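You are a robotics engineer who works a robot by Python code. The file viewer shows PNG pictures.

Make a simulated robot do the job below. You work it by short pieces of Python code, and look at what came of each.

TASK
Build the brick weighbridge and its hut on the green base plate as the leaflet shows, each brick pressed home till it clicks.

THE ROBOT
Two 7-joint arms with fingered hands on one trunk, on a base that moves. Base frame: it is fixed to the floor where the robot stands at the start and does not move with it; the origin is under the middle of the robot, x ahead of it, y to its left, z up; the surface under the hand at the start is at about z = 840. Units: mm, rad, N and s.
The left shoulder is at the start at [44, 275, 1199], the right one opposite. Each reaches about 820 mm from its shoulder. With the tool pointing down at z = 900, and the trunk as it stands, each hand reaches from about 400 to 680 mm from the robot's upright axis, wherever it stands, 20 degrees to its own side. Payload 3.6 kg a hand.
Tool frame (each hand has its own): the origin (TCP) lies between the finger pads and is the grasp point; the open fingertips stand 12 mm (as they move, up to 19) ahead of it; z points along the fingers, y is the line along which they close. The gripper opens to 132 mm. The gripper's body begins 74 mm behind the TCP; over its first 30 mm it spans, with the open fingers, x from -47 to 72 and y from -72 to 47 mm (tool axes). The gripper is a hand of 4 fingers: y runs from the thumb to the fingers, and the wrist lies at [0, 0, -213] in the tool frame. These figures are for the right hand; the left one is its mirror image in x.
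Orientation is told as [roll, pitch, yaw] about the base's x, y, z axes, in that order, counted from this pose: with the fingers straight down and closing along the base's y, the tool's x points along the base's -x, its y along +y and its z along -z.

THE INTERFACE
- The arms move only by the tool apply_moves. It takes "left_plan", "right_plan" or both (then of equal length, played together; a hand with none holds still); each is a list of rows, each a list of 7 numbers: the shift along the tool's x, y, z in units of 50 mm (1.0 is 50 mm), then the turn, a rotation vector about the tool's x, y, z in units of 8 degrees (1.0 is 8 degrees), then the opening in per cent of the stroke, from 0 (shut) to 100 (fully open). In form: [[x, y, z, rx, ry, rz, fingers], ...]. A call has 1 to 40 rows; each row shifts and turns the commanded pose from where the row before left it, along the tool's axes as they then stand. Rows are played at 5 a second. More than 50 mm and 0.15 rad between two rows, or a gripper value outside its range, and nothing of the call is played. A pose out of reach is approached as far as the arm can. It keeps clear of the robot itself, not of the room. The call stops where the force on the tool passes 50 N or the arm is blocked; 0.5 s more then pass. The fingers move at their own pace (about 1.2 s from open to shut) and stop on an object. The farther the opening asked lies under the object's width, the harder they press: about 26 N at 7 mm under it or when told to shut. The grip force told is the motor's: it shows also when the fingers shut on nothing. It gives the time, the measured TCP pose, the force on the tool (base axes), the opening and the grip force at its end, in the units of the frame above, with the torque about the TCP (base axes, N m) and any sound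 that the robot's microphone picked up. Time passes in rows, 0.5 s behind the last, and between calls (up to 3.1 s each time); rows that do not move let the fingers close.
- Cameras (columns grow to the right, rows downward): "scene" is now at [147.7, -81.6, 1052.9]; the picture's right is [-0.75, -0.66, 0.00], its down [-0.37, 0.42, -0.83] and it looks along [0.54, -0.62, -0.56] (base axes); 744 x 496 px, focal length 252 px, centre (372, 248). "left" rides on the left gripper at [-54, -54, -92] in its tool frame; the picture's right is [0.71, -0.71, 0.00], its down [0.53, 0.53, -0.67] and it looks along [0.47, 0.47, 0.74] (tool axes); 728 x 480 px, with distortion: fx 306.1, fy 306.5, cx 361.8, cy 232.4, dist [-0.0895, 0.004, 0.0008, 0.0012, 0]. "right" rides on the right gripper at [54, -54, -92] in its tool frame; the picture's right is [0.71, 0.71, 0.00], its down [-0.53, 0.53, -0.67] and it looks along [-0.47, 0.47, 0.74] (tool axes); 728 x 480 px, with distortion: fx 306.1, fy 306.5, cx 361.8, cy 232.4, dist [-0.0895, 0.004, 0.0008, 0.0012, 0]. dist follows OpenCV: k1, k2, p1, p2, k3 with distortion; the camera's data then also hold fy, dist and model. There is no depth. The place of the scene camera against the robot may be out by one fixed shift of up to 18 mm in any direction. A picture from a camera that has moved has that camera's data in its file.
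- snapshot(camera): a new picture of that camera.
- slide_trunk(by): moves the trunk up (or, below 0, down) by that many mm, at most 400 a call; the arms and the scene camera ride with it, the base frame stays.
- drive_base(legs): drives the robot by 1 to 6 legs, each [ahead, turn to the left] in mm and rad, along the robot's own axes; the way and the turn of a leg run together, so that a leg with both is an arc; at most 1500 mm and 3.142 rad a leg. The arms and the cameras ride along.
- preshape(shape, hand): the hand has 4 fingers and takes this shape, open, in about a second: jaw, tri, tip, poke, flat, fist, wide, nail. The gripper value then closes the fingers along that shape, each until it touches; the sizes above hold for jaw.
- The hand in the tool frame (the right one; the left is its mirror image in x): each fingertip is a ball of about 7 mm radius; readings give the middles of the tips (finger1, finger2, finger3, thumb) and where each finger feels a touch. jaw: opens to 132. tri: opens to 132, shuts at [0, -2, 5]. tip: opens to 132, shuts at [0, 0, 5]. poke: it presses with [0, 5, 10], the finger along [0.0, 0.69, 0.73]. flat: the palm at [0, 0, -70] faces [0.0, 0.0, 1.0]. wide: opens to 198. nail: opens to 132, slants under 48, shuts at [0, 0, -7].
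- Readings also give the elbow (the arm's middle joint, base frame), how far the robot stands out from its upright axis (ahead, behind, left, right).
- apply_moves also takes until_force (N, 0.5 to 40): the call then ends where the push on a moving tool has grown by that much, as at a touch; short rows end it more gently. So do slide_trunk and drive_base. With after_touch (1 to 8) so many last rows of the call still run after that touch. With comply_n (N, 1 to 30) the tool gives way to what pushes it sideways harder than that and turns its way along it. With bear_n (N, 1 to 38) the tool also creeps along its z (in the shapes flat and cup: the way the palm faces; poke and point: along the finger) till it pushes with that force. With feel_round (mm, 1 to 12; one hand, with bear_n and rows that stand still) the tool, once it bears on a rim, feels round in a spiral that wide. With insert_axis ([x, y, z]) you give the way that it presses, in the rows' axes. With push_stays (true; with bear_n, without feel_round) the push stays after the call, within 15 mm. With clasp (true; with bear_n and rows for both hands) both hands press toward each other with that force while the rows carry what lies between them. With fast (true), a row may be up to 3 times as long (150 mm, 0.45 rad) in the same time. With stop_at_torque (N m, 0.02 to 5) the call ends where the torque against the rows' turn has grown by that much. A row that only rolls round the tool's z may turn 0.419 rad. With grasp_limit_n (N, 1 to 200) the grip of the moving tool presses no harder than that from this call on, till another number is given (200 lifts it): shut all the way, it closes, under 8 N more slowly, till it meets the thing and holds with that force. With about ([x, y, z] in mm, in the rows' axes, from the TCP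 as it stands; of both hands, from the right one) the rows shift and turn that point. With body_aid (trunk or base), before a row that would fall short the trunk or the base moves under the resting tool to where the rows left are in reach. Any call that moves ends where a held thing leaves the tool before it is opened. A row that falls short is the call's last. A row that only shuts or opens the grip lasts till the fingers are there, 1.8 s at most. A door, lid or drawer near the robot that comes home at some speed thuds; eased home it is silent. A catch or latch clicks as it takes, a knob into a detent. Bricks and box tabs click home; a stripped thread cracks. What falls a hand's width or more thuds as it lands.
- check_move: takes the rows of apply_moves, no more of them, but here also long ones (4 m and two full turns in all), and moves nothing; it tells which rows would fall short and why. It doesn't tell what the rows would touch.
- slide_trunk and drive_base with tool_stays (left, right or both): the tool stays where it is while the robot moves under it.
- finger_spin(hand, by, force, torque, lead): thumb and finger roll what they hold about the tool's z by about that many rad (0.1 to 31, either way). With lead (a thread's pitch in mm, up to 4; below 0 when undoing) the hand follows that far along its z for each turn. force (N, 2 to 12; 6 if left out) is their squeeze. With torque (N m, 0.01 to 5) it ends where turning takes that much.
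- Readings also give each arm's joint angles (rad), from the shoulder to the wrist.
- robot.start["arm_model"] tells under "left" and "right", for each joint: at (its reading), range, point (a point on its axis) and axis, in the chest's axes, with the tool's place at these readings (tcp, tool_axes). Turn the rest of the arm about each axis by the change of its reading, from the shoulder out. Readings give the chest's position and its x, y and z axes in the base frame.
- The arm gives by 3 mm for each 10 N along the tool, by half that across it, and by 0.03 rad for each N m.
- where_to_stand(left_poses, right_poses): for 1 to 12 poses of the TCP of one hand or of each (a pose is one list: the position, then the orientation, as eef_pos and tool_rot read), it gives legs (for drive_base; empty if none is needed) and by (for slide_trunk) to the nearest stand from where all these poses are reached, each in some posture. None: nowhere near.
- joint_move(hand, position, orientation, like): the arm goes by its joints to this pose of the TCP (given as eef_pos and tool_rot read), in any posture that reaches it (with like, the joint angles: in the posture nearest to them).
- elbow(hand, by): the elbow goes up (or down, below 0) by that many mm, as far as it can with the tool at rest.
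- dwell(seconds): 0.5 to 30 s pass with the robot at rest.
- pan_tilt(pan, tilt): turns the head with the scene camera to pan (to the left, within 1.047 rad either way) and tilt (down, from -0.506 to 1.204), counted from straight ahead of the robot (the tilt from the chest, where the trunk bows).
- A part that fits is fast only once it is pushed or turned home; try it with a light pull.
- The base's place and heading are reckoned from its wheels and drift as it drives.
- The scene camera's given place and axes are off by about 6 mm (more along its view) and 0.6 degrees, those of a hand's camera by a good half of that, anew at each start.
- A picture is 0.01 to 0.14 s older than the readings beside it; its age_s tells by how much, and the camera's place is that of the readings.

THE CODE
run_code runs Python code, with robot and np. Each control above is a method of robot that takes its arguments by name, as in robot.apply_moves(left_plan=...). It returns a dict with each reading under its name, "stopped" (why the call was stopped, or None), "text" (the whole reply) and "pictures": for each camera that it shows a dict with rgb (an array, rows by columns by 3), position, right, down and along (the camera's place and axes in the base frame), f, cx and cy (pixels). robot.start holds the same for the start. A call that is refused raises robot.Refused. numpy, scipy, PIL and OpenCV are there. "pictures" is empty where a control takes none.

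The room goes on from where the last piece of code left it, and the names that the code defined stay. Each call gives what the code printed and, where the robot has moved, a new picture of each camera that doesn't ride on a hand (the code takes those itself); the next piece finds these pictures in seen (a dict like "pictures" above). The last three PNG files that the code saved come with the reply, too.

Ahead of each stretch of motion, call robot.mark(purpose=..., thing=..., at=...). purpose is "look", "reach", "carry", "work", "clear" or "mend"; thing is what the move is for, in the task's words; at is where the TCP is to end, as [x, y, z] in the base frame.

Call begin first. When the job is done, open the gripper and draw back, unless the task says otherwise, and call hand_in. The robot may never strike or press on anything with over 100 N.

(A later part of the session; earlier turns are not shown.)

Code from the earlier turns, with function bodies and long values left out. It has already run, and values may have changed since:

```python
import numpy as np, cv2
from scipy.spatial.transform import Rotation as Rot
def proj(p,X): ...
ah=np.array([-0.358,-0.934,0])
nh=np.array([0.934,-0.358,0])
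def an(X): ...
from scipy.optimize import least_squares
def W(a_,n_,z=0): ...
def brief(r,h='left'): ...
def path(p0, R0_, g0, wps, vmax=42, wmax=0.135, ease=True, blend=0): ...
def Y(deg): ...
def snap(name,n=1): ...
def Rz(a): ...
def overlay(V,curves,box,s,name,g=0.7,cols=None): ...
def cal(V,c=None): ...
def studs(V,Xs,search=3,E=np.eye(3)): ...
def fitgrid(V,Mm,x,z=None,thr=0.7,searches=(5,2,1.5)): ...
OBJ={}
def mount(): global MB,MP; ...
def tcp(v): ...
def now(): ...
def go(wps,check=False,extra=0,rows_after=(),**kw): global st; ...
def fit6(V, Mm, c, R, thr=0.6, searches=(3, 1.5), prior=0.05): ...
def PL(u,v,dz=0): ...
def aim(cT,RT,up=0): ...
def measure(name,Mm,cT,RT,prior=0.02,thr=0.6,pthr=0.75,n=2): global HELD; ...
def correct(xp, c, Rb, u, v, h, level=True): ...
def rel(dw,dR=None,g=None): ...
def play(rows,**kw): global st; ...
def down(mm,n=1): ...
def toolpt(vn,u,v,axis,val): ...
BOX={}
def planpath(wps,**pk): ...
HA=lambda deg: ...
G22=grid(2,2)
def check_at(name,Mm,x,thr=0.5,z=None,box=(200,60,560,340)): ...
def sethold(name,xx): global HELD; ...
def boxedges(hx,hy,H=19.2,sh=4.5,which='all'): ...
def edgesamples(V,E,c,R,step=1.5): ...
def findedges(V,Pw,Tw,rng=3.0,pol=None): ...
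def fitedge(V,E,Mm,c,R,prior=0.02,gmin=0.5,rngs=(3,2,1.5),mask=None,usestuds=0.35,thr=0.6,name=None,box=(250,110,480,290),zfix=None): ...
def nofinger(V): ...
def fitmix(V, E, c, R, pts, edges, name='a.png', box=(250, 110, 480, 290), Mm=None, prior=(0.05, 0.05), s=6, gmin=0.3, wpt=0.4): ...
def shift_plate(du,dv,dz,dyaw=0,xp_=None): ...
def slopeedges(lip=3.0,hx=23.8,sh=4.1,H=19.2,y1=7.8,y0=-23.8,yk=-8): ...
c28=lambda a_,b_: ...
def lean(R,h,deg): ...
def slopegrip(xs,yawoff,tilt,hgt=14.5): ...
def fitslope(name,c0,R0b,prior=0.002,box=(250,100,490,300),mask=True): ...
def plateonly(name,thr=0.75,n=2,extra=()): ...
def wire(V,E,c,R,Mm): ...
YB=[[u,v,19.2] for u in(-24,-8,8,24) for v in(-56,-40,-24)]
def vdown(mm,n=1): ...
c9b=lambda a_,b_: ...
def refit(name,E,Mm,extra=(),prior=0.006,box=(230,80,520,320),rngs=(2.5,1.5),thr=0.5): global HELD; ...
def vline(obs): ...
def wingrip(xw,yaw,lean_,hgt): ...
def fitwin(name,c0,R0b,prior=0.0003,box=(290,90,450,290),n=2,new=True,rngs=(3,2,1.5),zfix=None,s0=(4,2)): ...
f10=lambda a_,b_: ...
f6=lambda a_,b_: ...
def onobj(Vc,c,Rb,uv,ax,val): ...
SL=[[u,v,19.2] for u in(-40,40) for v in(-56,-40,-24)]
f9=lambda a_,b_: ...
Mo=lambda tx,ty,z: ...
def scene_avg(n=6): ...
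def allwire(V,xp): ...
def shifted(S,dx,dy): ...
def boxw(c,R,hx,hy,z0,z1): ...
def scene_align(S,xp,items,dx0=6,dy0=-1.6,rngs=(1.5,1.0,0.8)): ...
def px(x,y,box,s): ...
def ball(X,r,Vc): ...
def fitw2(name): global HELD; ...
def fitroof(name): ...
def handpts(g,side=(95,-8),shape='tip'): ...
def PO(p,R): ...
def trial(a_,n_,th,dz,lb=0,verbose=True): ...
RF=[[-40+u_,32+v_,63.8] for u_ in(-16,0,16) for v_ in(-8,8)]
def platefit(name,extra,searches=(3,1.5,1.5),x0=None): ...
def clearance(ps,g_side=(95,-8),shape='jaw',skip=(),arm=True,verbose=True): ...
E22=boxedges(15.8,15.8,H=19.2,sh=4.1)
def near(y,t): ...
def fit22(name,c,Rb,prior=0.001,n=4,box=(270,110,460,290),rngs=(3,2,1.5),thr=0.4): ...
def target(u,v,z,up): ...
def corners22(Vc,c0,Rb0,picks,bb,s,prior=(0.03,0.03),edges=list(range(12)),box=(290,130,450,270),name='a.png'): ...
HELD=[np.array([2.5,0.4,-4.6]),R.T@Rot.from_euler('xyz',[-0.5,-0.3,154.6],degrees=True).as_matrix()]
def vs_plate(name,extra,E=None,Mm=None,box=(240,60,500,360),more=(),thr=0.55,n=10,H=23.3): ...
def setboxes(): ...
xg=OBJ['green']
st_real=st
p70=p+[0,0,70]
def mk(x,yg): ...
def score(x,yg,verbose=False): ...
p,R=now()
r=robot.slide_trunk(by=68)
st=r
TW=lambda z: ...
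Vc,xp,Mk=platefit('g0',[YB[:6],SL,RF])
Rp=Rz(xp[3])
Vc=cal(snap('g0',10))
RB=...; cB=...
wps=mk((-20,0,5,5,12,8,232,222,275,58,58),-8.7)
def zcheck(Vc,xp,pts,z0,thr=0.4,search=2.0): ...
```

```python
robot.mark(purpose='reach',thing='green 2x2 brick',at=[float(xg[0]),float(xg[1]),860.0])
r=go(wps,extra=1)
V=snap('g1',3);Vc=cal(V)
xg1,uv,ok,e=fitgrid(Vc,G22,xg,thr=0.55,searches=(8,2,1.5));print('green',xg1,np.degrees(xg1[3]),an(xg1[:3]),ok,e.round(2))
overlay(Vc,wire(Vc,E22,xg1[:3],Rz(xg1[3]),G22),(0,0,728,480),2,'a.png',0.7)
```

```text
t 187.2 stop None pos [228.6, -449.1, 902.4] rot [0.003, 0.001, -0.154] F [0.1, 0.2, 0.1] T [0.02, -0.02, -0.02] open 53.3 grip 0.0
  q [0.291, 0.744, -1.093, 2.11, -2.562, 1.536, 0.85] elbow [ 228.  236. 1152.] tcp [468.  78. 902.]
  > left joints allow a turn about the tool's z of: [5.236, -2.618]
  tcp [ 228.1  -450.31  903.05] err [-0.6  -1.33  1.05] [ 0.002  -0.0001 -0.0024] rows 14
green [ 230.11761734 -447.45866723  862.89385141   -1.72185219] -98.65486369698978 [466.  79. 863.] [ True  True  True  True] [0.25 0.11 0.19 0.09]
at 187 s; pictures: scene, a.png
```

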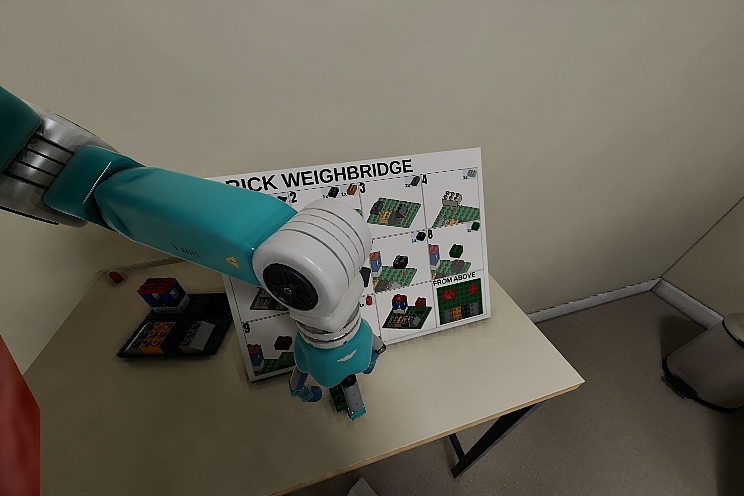

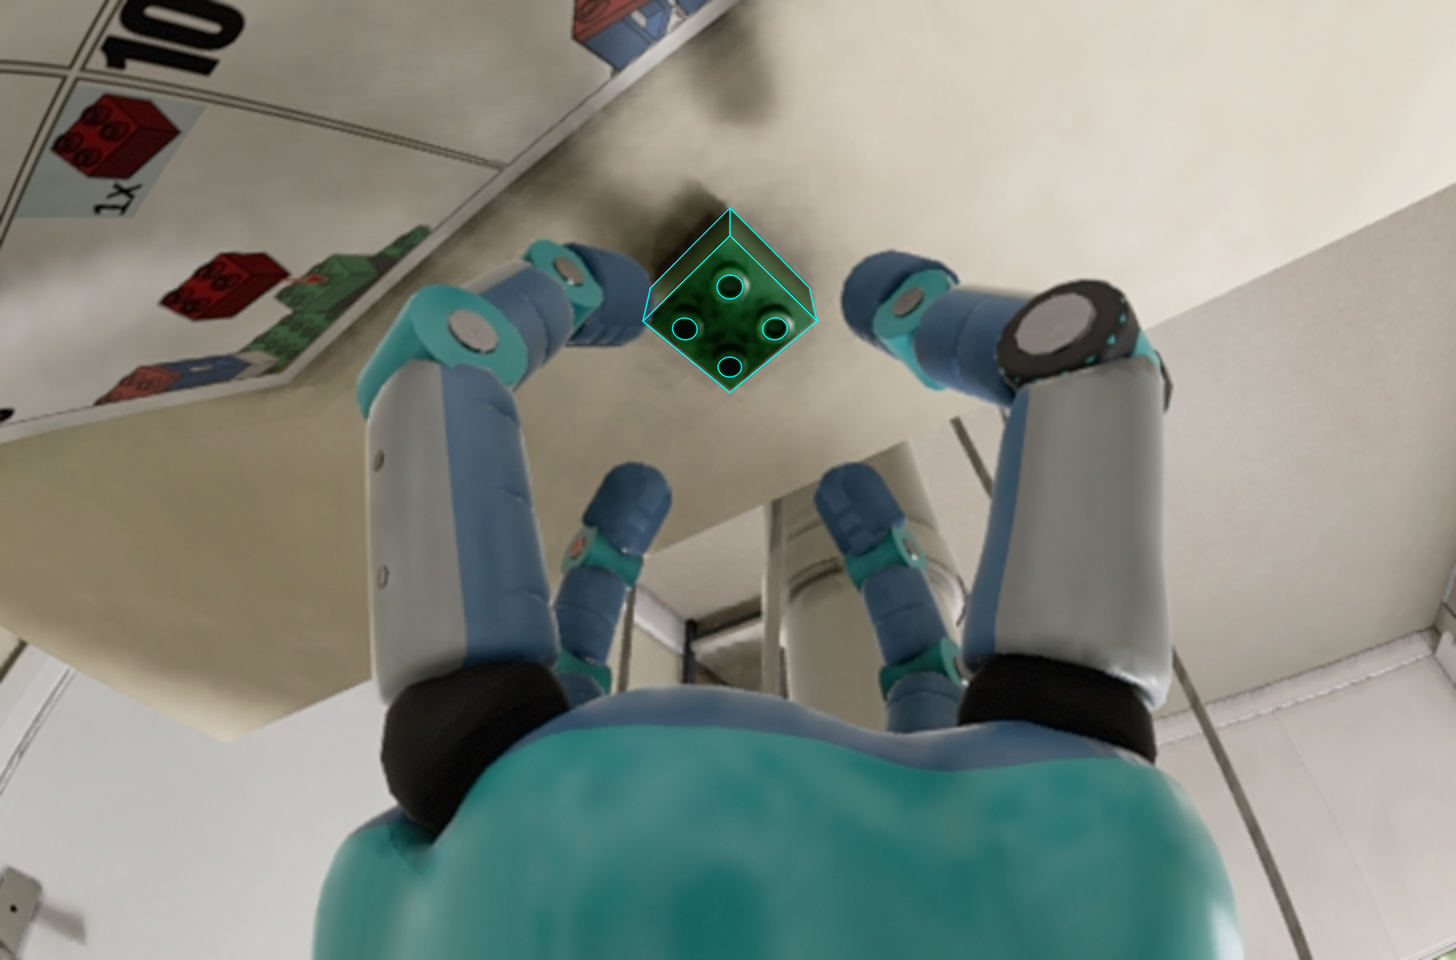

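```python
RG=Y(near(np.degrees(xg1[3]),-9));pG=xg1[:3]+[0,0,-4.5]
wps=[(pG+[0,0,20],RG,39,12),(pG,RG,37,8)]
b_=clearance(planpath(wps),skip=('green',))
assert min(b_['forearm'][0],b_['upperarm'][0])>25 and b_['leaflet'][0]>12
r=go(wps,extra=1,until_force=8)
V=snap('g2',3);Vc=cal(V);p,R=tcp(V)
xg2,uv,ok,e=fitgrid(Vc,G22,xg1,thr=0.55,searches=(6,2,1.5));print('green in tool',(R.T@(xg2[:3]-p)).round(2),np.degrees(xg2[3]),ok,e.round(2))
overlay(Vc,wire(Vc,E22,xg2[:3],Rz(xg2[3]),G22),(250,100,480,310),5,'a.png',0.6)
```

```text
{'leaflet': (19.5, 5), 'table': (6.4, 5), '-ik': (-0.0, 5)} q [ 0.26  0.71 -1.13  1.96 -2.62  1.41  0.81] elbow [ 225.  224. 1142.]
t 189.4 stop None pos [230.2, -446.0, 858.0] rot [0.001, 0.001, -0.154] F [1.0, -0.7, -0.1] T [0.02, 0.02, 0.01] open 49.4 grip 0.0
  q [0.258, 0.712, -1.131, 1.97, -2.618, 1.415, 0.81] elbow [ 222.  223. 1143.] tcp [464.  79. 858.]
  > left joints allow a turn about the tool's z of: [5.236, -2.618]
  tcp [ 231.   -446.39  858.85] err [0.88 1.07 0.46] [ 0.0016  0.0004 -0.0022] rows 7
green in tool [-0.52 -0.91 -5.21] -98.18425764565674 [ True  True  True  True] [0.22 0.09 0.16 0.04]
at 189 s; pictures: scene, a.png
```

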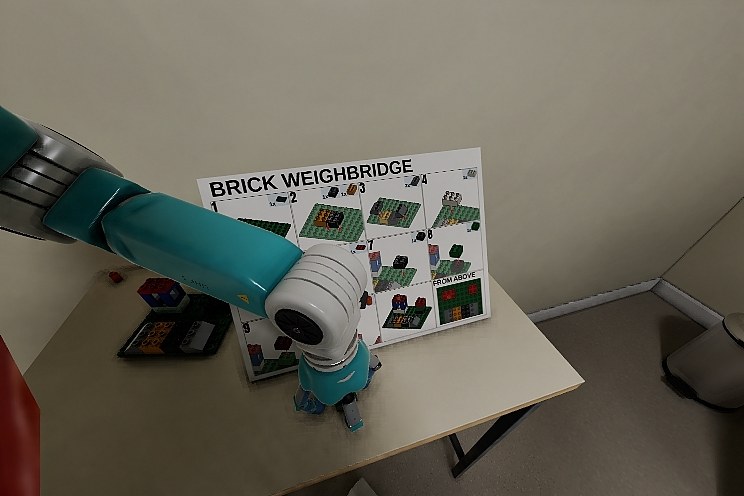

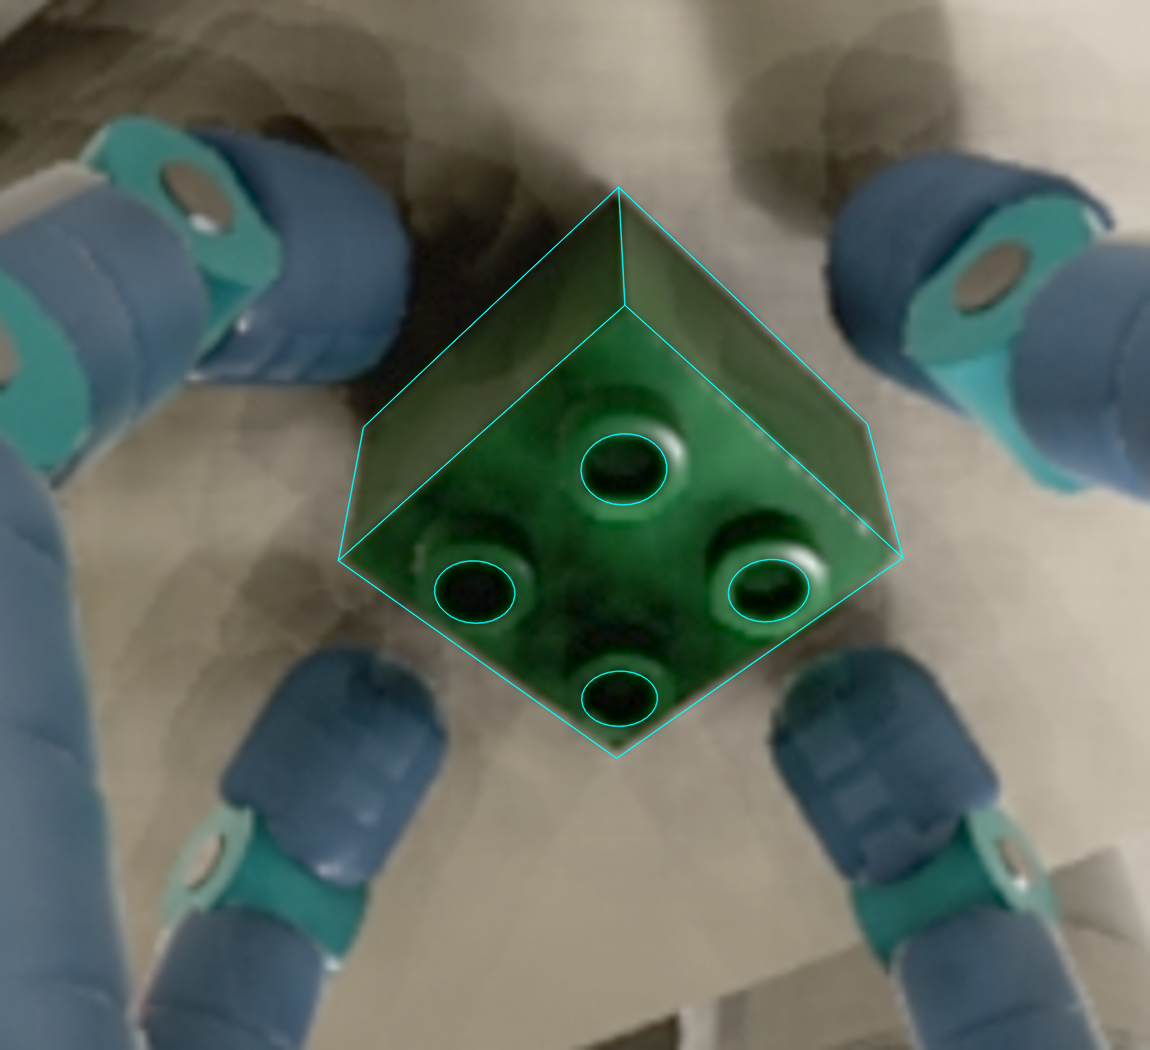

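```python
play([[0,0,0,0,0,0,0]],grasp_limit_n=20);print(st['left_fingertips'])
p,R=now();BOX.pop('green',None)
robot.mark(purpose='carry',thing='green 2x2 brick',at=[float(x) for x in PL(48,32,34)])
go([(p+[0,0,18],R,0,10),(p+[0,0,36]-25*ah-8*nh,R,0,22)])
def inhand22(name,yaw0):
    global HELD
    V=snap(name,5);Vc=cal(V);p,R=tcp(V)
    x,uv,ok,e=fitgrid(Vc,G22,np.r_[p+R@[1.2,-0.3,-5.5],yaw0],thr=0.5,searches=(6,2,1.5));print('studs',(R.T@(x[:3]-p)).round(2),np.degrees(x[3]).round(2),ok,e.round(2))
    c,Rb=fitedge(Vc,E22,G22,x[:3],Rz(x[3]),prior=0.015,thr=0.5,gmin=0.3,rngs=(2,1.5),mask=nofinger(Vc),name='a.png',box=(290,120,460,280),usestuds=0.2)
    print('edges',(R.T@(c-p)).round(2),Rot.from_matrix(Rb).as_euler('xyz',degrees=True).round(2))
    HELD=[R.T@(c-p),R.T@Rb];return c,Rb
cG,RG_=inhand22('g3',xg2[3])
ywT=near(np.degrees(OBJ['plate'][3]),np.degrees(xg2[3])-26);RT=Rz(np.radians(ywT));pT,RTt=aim(PL(48,32,38.4),RT,9);print(an(pT),Rot.from_matrix(RTt@Y(0).T).as_euler('xyz',degrees=True))
wps=[(W(385,60,896),lean(Y(-2),-nh,8),0),(W(275,58,895),lean(Y(5),-nh,12),0),(W(224,150,905),lean(Y(0),-nh,5),0),(W(238,245,918),Y(-20),0),(pT+[0,0,14]-3*ah,RTt,0,28),(pT,RTt,0,9)]
ps=planpath(wps);clearance([(a_,b_,19) for a_,b_,_ in ps]);go(wps,check=True)
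```

```text
t 190.8 stop None pos [231.0, -446.4, 857.5] rot [0.001, 0.001, -0.154] F [-0.5, 0.9, 0.7] T [0.02, 0.05, 0.02] open 26.8 grip 13.9
  q [0.258, 0.71, -1.131, 1.969, -2.618, 1.414, 0.808] elbow [ 225.  223. 1142.] tcp [464.  79. 858.]
  > left_mean force: [0.09, -0.1, 0.16]
  > left_touch: [[-16.0, 0.6, 5.2], [0.1, 16.6, 5.0], [14.9, 0.2, 4.8], [0.1, -15.1, 4.9]]
  > left joints allow a turn about the tool's z of: [5.236, -2.618]
[[-19.9, 0.3, 5.2], [-0.1, 20.0, 5.0], [19.2, 0.3, 4.6], [0.3, -19.1, 5.4]]
t 192.2 stop None pos [232.7, -420.4, 893.3] rot [0.001, 0.001, -0.154] F [0.2, 0.5, -0.8] T [0.01, -0.01, 0.0] open 26.8 grip 13.6
  q [0.223, 0.782, -1.122, 2.152, -2.627, 1.503, 0.867] elbow [ 206.  231. 1157.] tcp [439.  72. 893.]
  > left_touch: [[-15.7, -0.2, 4.9], [0.2, 15.9, 5.2], [14.8, -0.3, 5.0], [0.4, -14.9, 5.5]]
  > left joints allow a turn about the tool's z of: [5.236, -2.618]
  tcp [ 232.12 -419.37  895.07] err [-0.59  1.34  0.76] [-0.0021 -0.0003 -0.0009] rows 5
studs [ 0.03  1.6  -6.37] -98.63 [ True  True  True  True] [0.34 0.19 0.27 0.14]
  edges {0: (12, -0.26), 1: (6, 0.07), 2: (11, 0.04), 3: (10, 0.06), 5: (10, -0.06), 6: (8, 0.1), 9: (10, -0.16), 10: (8, 0.05), 11: (3, 0.09)}
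edges [ 0.9   2.46 -4.55] [ -0.41  -0.19 -98.54]
[263. 300. 892.] [  0.16974726  -0.44658142 -34.74908235]
{'leaflet': (14.6, 13), 'table': (39.8, 3), 'plate': (29.1, 13), 'roof': (16.1, 13), 'bridge': (26.4, 13), 'tower': (10.2, 13), 'forearm': (23.6, 13), '-ik': (-0.0, 13)} q [ 0.1   1.52 -1.14  1.93 -2.19  0.66 -0.09] elbow [  98.  297. 1343.]
14 rows: every row is in reach
left fingertips at the last pose, as now bent (base frame): [[524.0, -348.0, 886.0], [519.0, -321.0, 886.0], [492.0, -326.0, 886.0], [497.0, -353.0, 886.0]]
at 192 s; pictures: scene, a.png
```

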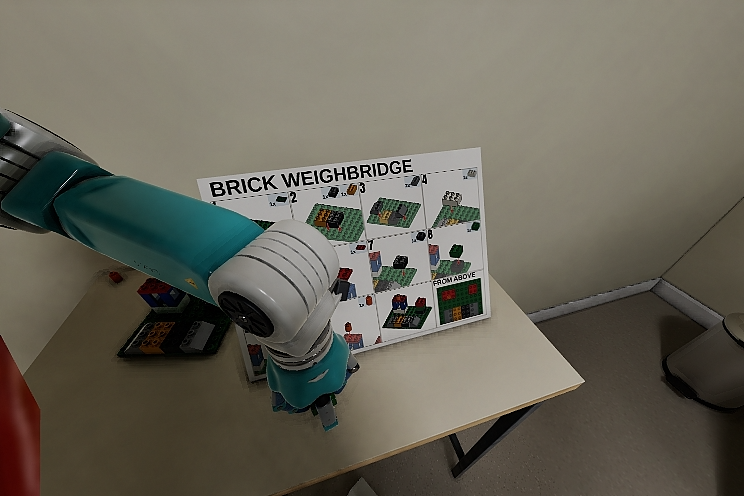

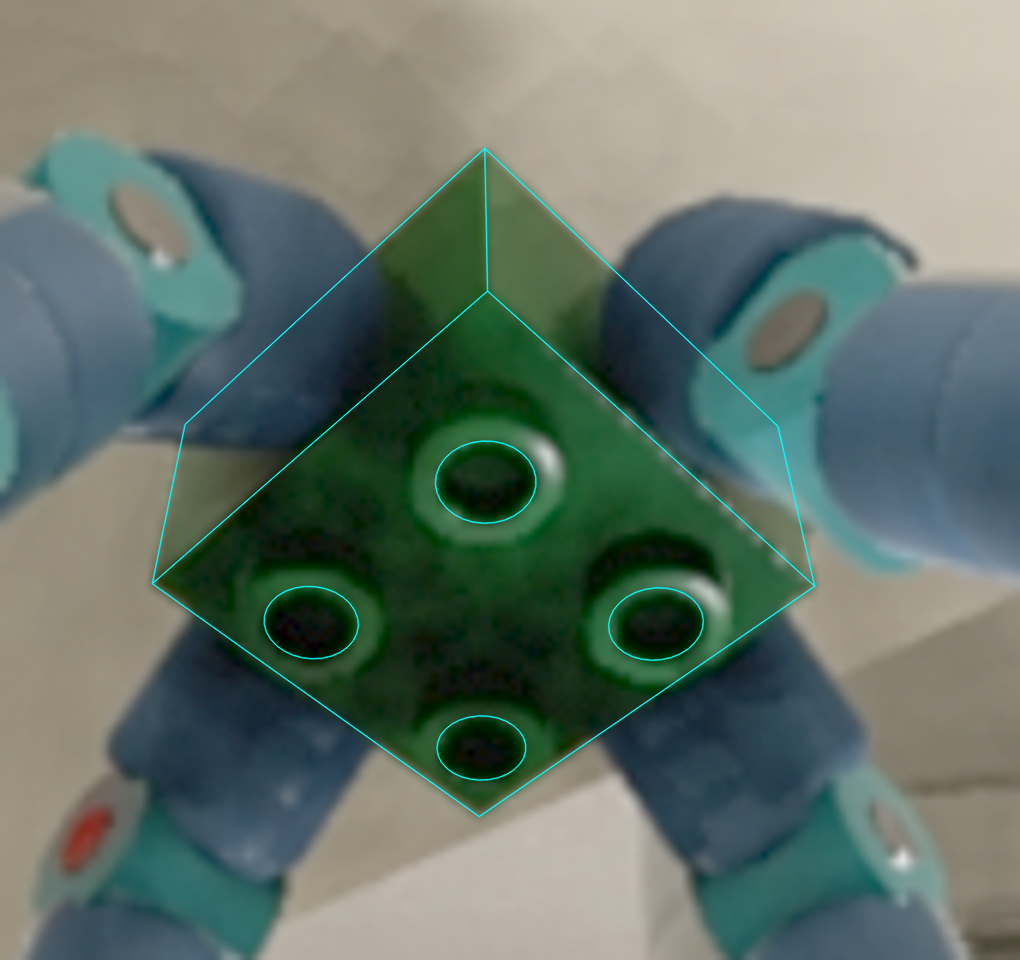

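```python
HELD[0]=np.array([0.4,1.95,-5.6])
pT,RTt=aim(PL(48,32,38.4),RT,9)
wps=[(W(385,60,896),lean(Y(-2),-nh,8),0),(W(275,58,895),lean(Y(5),-nh,12),0),(W(224,150,905),lean(Y(0),-nh,5),0),(W(238,245,918),Y(-20),0),(pT+[0,0,14]-3*ah,RTt,0,28),(pT,RTt,0,9)]
r=go(wps,extra=1)
Vc,xp,c,Rb=vs_plate('g4',[YB,SL],more=[[48,32,19.2]],thr=0.6)
```

```text
t 195.7 stop None pos [508.8, -336.5, 889.8] rot [-0.003, -0.013, -0.601] F [-0.3, -0.7, -0.1] T [0.01, -0.01, 0.01] open 26.8 grip 13.8
  q [0.079, 1.518, -1.114, 1.934, -2.203, 0.661, -0.084] elbow [  95.  294. 1340.] tcp [262. 300. 890.]
  > left_touch: [[-15.8, 0.4, 4.4], [-0.1, 16.2, 5.1], [14.8, 0.1, 5.2], [-0.5, -15.1, 4.9]]
  > left joints allow a turn about the tool's z of: [3.84, -4.363]
  tcp [ 508.02 -337.16  891.01] err [-0.33 -0.37 -0.2 ] [-0.0073 -0.0014  0.0042] rows 15
plate [ 509.79 -277.82  850.85] -124.43 17 0.27 held [47.99 31.62 45.75] [ 0.3  -0.3   0.19] foot [48.11 31.75 22.45]
at 196 s; pictures: scene, a.png
```

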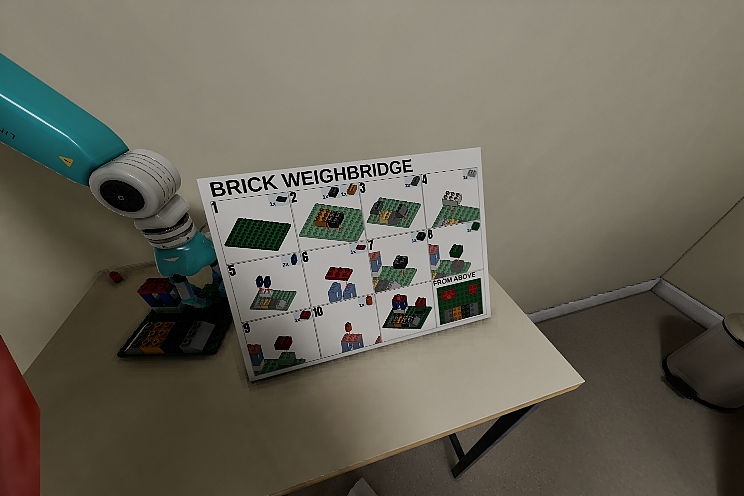

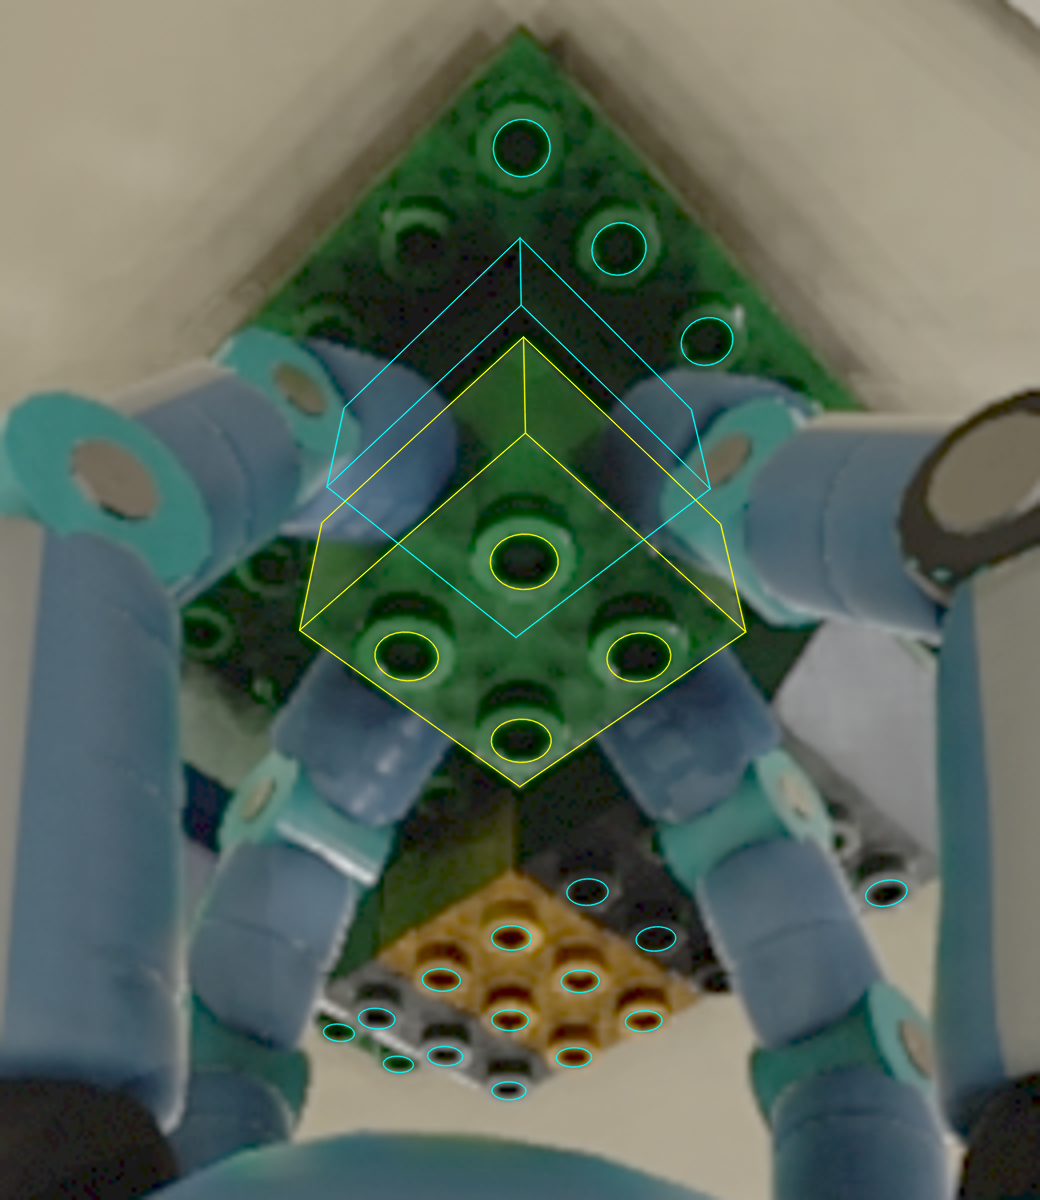

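```python
robot.mark(purpose='work',thing='green 2x2 brick',at=[float(x) for x in pT+[0,0,-9]])
r=play([shift_plate(-0.05,0.2,-1.4,-0.15)]+vdown(1.4,13),until_force=18)
print(st['left_fingertips'])
Vc,xp,c,Rb=vs_plate('g5',[YB,SL],more=[[48,32,38.4]],thr=0.6)
zcheck(Vc,xp,TW(38.4),38.4)
```

```text
t 198.7 stop stopped in row 13 (left hand): the force on the tool changed by as much as was asked; the commanded pose now lies on the row's line, as far along as the tool got pos [507.8, -336.5, 881.7] rot [0.001, -0.006, -0.604] F [-0.2, 0.5, 3.6] T [0.0, 0.03, 0.0] open 27.7 grip 19.5
  q [0.108, 1.503, -1.154, 1.909, -2.194, 0.653, -0.089] elbow [  99.  295. 1335.] tcp [263. 299. 882.]
  > left_touch: [[-16.3, 0.3, 4.9], [-0.3, 16.8, 4.6], [14.4, 0.1, 3.9], [-0.1, -15.2, 4.9]]
  > left joints allow a turn about the tool's z of: [3.84, -4.363]
  > heard: click
  > stopped in row 13 (left hand): the force on the tool changed by as much as was asked; the commanded pose now lies on the row's line, as far along as the tool got
[[-19.6, -0.2, 3.6], [-0.1, 20.0, 5.0], [19.6, -0.2, 3.8], [0.5, -17.9, 4.7]]
plate [ 509.23 -277.24  850.57] -124.52 19 0.37 held [47.97 31.81 37.36] [-0.11 -0.05  0.18] foot [47.99 31.77 14.06]
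height 38.37 of 38.4 n 4 res 0.34 [0.94 0.93 0.94 0.96]
at 199 s; pictures: scene, a.png
```

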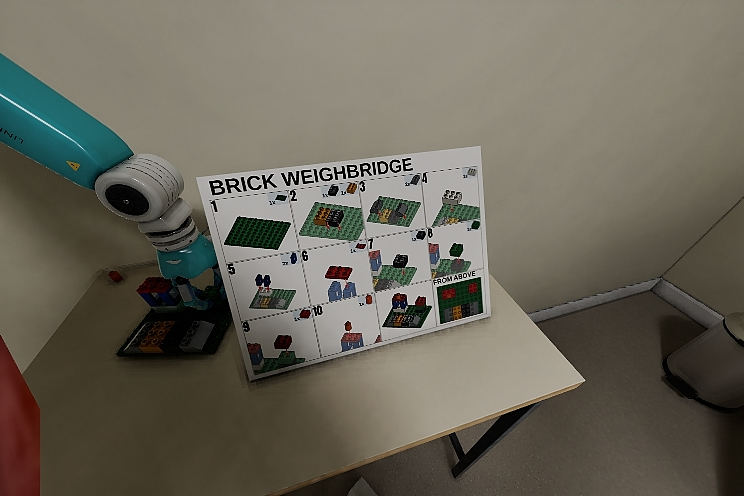

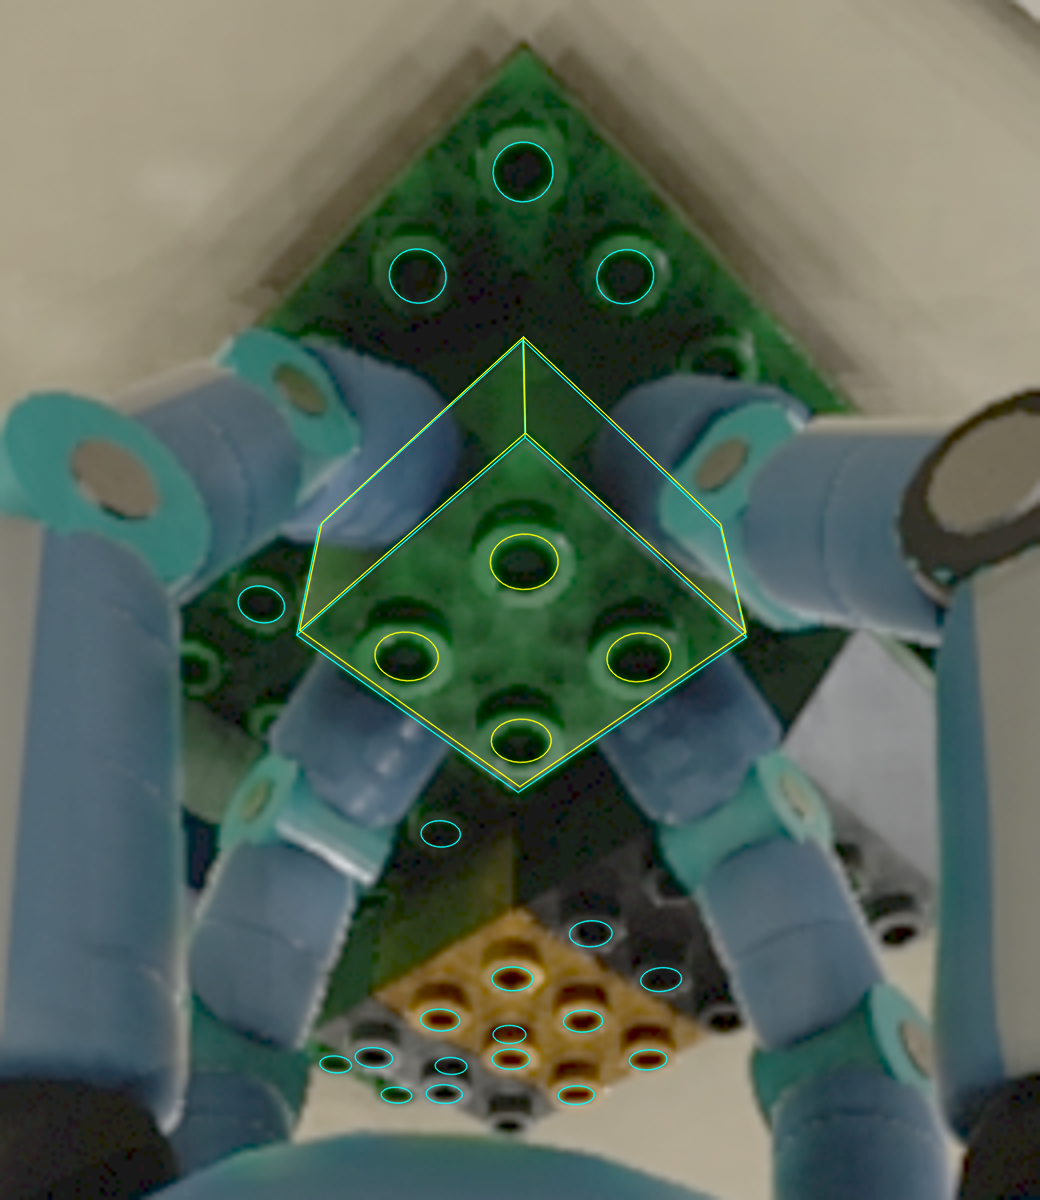

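```python
setboxes();BOX['tower']=(PL(48,32),OBJ['plate'][3],16,16,889.3)
p,R=now();xR=OBJ['red'];BOX['red']=(xR[:2],xR[3],16,16,864)
robot.mark(purpose='clear',thing='green 2x2 brick',at=[float(x) for x in p+[0,0,34]])
play([rel([0,0,1.0],g=0),[0,0,0,0,0,0,31]])
p,R=now();RG=Y(np.degrees(xR[3]))
wps=[(p+[0,0,32],R,31,14),(W(268,370,922),Y(-45),36),(W(345,398,915),Y(-58),40),(np.r_[xR[:2],905]-3*nh,RG,42)]
b_=clearance(planpath(wps),skip=('tower',));clearance(planpath(wps)[2:]);clearance([(np.r_[xR[:2],859],RG,38)],arm=False)
go(wps+[(np.r_[xR[:2],859],RG,38)],check=True)
assert b_['leaflet'][0]>12 and b_['wall'][0]>15 and b_['forearm'][0]>18 and b_['roof'][0]>3
robot.mark(purpose='reach',thing='red 2x2 brick',at=[float(xR[0]),float(xR[1]),859.0])
r=go(wps,extra=1)
V=snap('d1',3);Vc=cal(V)
xd,uv,ok,e=fitgrid(Vc,G22,xR,thr=0.55,searches=(8,2,1.5));print('red',xd,np.degrees(xd[3]),an(xd[:3]),ok,e.round(2))
overlay(Vc,wire(Vc,E22,xd[:3],Rz(xd[3]),G22),(0,0,728,480),2,'a.png',0.7)
```

```text
t 200.0 stop None pos [508.3, -336.2, 881.3] rot [-0.001, -0.005, -0.602] F [-0.1, -0.2, 0.7] T [0.02, 0.02, -0.03] open 40.5 grip 0.0
  q [0.108, 1.503, -1.154, 1.908, -2.194, 0.653, -0.089] elbow [  99.  295. 1335.] tcp [262. 299. 881.]
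  > left joints allow a turn about the tool's z of: [3.84, -4.363]
{'leaflet': (14.2, 0), 'wall': (22.7, 9), 'table': (36.4, 0), 'red': (31.2, 8), 'plate': (25.4, 0), 'roof': (10.4, 0), 'bridge': (17.8, 0), 'forearm': (23.2, 0), '-ik': (-0.0, 9)} q [ 0.59  1.2  -1.16  1.41 -1.79  0.97 -0.96] elbow [ 215.  322. 1286.]
{'leaflet': (18.6, 0), 'wall': (22.7, 7), 'red': (31.2, 6), 'roof': (20.1, 0), 'bridge': (36.8, 0), 'tower': (14.2, 0), 'forearm': (27.5, 0), '-ik': (-0.0, 7)} q [ 0.59  1.2  -1.16  1.41 -1.79  0.97 -0.96] elbow [ 215.  322. 1286.]
{'wall': (19.7, 0), 'table': (7.0, 0), 'red': (8.6, 0)} q [ 0.11  1.5  -1.15  1.91 -2.19  0.65 -0.09] elbow 
11 rows: every row is in reach
left fingertips at the last pose, as now bent (base frame): [[560.0, -560.0, 854.0], [572.0, -524.0, 854.0], [535.0, -512.0, 854.0], [524.0, -548.0, 854.0]]
t 202.5 stop None pos [545.1, -533.5, 905.8] rot [0.0, 0.0, -1.092] F [0.2, 0.1, 0.1] T [0.0, 0.02, 0.0] open 54.4 grip 0.0
  q [0.567, 1.204, -1.133, 1.428, -1.799, 0.983, -0.955] elbow [ 208.  324. 1284.] tcp [433. 404. 906.]
  > left joints allow a turn about the tool's z of: [2.094, -4.014]
  tcp [ 543.92 -533.75  905.83] err [-0.64  2.07  0.83] [0.     0.0004 0.0042] rows 11
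red [ 548.23439434 -537.32857874  862.99304911   -1.0874166 ] -62.30438169067437 [436. 408. 863.] [ True  True  True  True] [0.09 0.06 0.09 0.05]
at 203 s; pictures: scene, a.png
```

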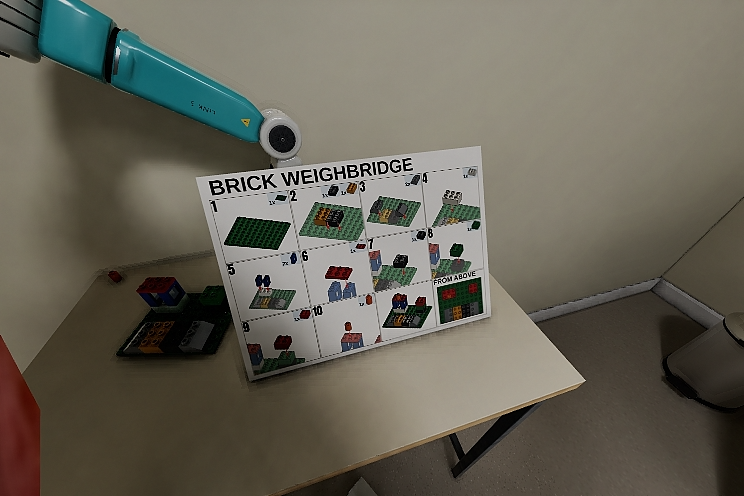

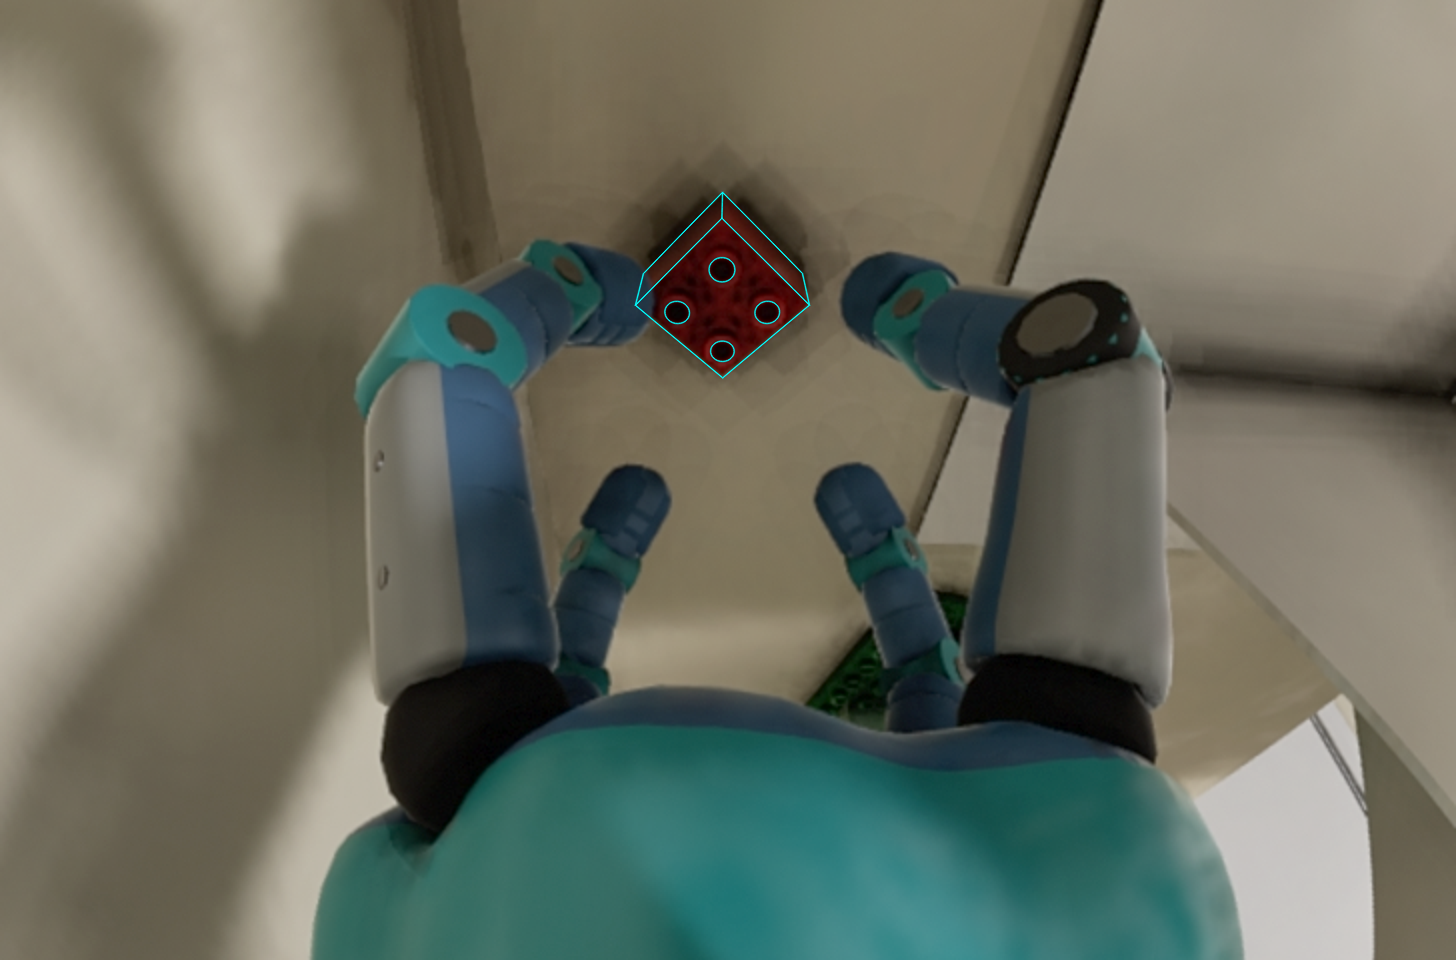

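```python
RG=Y(np.degrees(xd[3]));pG=xd[:3]+[0,0,-4.5]
wps=[(pG+[0,0,20],RG,39,13),(pG,RG,37,8)]
b_=clearance(planpath(wps),skip=('red',))
assert min(b_['forearm'][0],b_['upperarm'][0])>22 and b_['wall'][0]>15
r=go(wps,extra=1,until_force=8)
V=snap('d2',3);Vc=cal(V);p,R=tcp(V)
xd2,uv,ok,e=fitgrid(Vc,G22,xd,thr=0.55,searches=(6,2,1.5));print('red in tool',(R.T@(xd2[:3]-p)).round(2),np.degrees(xd2[3]),ok,e.round(2))
overlay(Vc,wire(Vc,E22,xd2[:3],Rz(xd2[3]),G22),(250,100,480,310),5,'a.png',0.6)
```

```text
{'wall': (18.7, 2), 'table': (6.5, 5), 'forearm': (47.8, 5), '-ik': (-0.0, 5)} q [ 0.55  1.07 -1.15  1.23 -1.8   0.92 -1.04] elbow [ 231.  310. 1251.]
t 205.0 stop None pos [548.5, -538.7, 857.6] rot [0.001, -0.001, -1.09] F [1.1, -0.1, 0.4] T [0.02, 0.01, 0.01] open 49.8 grip 0.1
  q [0.55, 1.079, -1.15, 1.236, -1.803, 0.92, -1.04] elbow [ 230.  312. 1253.] tcp [437. 409. 858.]
  > left joints allow a turn about the tool's z of: [1.92, -4.189]
  tcp [ 548.89 -536.71  859.04] err [0.65 0.62 0.55] [-0.0026  0.     -0.0023] rows 7
red in tool [ 0.37  0.49 -4.42] -62.790997225925906 [ True  True  True  True] [0.04 0.07 0.01 0.05]
at 205 s; pictures: scene, a.png
```

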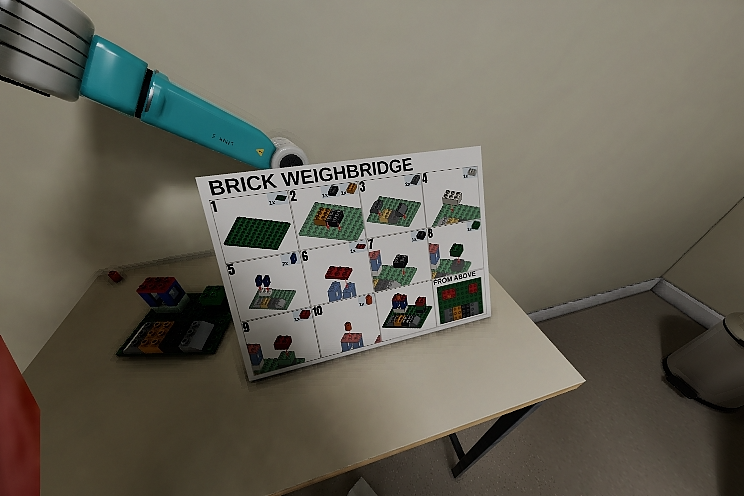

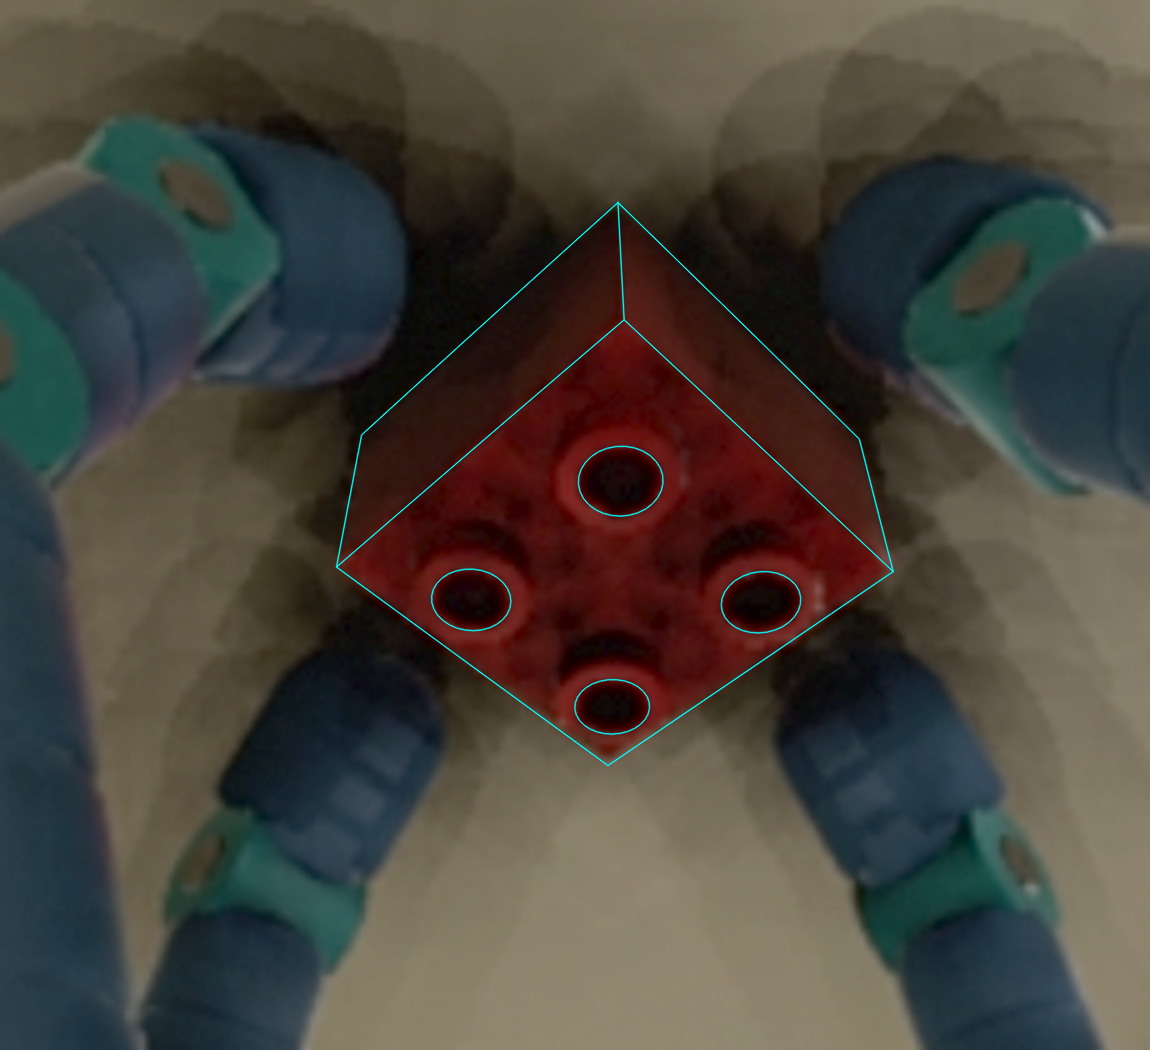

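```python
play([[0,0,0,0,0,0,0]],grasp_limit_n=20);print(st['left_fingertips'])
p,R=now();BOX.pop('red',None)
robot.mark(purpose='carry',thing='red 2x2 brick',at=[float(x) for x in PL(48,32,53)])
go([(p+[0,0,20]-3*nh,R,0,10),(p+[0,0,48]-35*ah-10*nh,R,0,25)])
cD,RD=inhand22('d3',xd2[3])
T_=np.array(st['left_touch'],float);print('touch centre',(T_[0,0]+T_[2,0])/2,(T_[1,1]+T_[3,1])/2)
ywT=near(np.degrees(OBJ['plate'][3]),np.degrees(xd2[3])+28);RT=Rz(np.radians(ywT));pT,RTt=aim(PL(48,32,57.6),RT,9);print(an(pT),Rot.from_matrix(RTt@Y(0).T).as_euler('xyz',degrees=True))
wps=[(W(335,392,920),Y(-53),0),(W(270,368,928),Y(-42),0),(pT+[0,0,13]+6*nh-2*ah,RTt,0,28),(pT,RTt,0,9)]
ps=planpath(wps);clearance([(a_,b_,19) for a_,b_,_ in ps]);go(wps,check=True)
```

```text
t 206.3 stop None pos [548.6, -538.6, 857.6] rot [0.001, -0.001, -1.09] F [0.4, 0.4, -0.2] T [0.03, 0.01, 0.01] open 27.5 grip 20.7
  q [0.55, 1.08, -1.15, 1.236, -1.803, 0.92, -1.038] elbow [ 230.  312. 1253.] tcp [437. 409. 858.]
  > left_mean force: [0.0, -0.01, 0.36]
  > left_touch: [[-17.2, -0.6, 4.7], [-0.2, 15.5, 5.5], [14.9, 0.2, 4.9], [-0.4, -15.3, 3.2]]
  > left joints allow a turn about the tool's z of: [1.92, -4.189]
[[-20.3, -0.5, 4.4], [-0.5, 19.9, 4.5], [17.7, 0.2, 4.5], [-0.2, -19.3, 5.3]]
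t 207.8 stop None pos [551.0, -502.4, 905.7] rot [0.001, -0.001, -1.09] F [0.5, -0.1, -0.1] T [-0.02, 0.04, -0.02] open 27.9 grip 20.0
  q [0.501, 1.281, -1.129, 1.51, -1.803, 0.932, -0.942] elbow [ 190.  321. 1298.] tcp [402. 398. 906.]
  > left_touch: [[-16.9, 0.0, 5.1], [0.0, 16.1, 5.1], [14.6, -0.8, 5.4], [0.2, -15.1, 4.1]]
  > left joints allow a turn about the tool's z of: [2.094, -4.014]
  tcp [ 550.88 -502.37  905.71] err [-1.31 -2.03 -1.44] [0.0014 0.0018 0.0007] rows 5
studs [-0.26  1.75 -5.86] -62.69 [ True  True  True  True] [0.1  0.12 0.07 0.06]
  edges {0: (15, -0.04), 2: (10, -0.07), 3: (14, 0.16), 6: (16, -0.15), 7: (9, 0.15), 8: (4, 0.07), 9: (13, -0.33), 10: (7, 0.06), 11: (6, -0.2)}
edges [ 0.55  2.53 -4.08] [ -0.29   0.23 -62.73]
touch centre -1.1499999999999995 0.5000000000000009
[263. 299. 913.] [179.62719224   0.32515951  83.09500103]
{'leaflet': (18.3, 50), 'wall': (34.0, 0), 'table': (-185.3, 23), 'plate': (-53.0, 14), 'roof': (-53.0, 12), 'bridge': (-53.0, 30), 'tower': (-32.3, 26), 'forearm': (27.2, 50), '-ik': (-336.0, 23)} q [ 0.89  1.58 -2.08  2.    0.83 -0.45 -2.9 ] elbow [ 159.  326. 1394.]
Traceback (most recent call last):
  File "code154", line 10, in <module>
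    ps=planpath(wps);clearance([(a_,b_,19) for a_,b_,_ in ps]);go(wps,check=True)
                                                               ~~^^^^^^^^^^^^^^^^
  File "code25", line 21, in go
    c=robot.check_move(left_plan=rows)
Refused: the rows must be a list of 1 to 40 entries
at 208 s; pictures: scene, a.png
```

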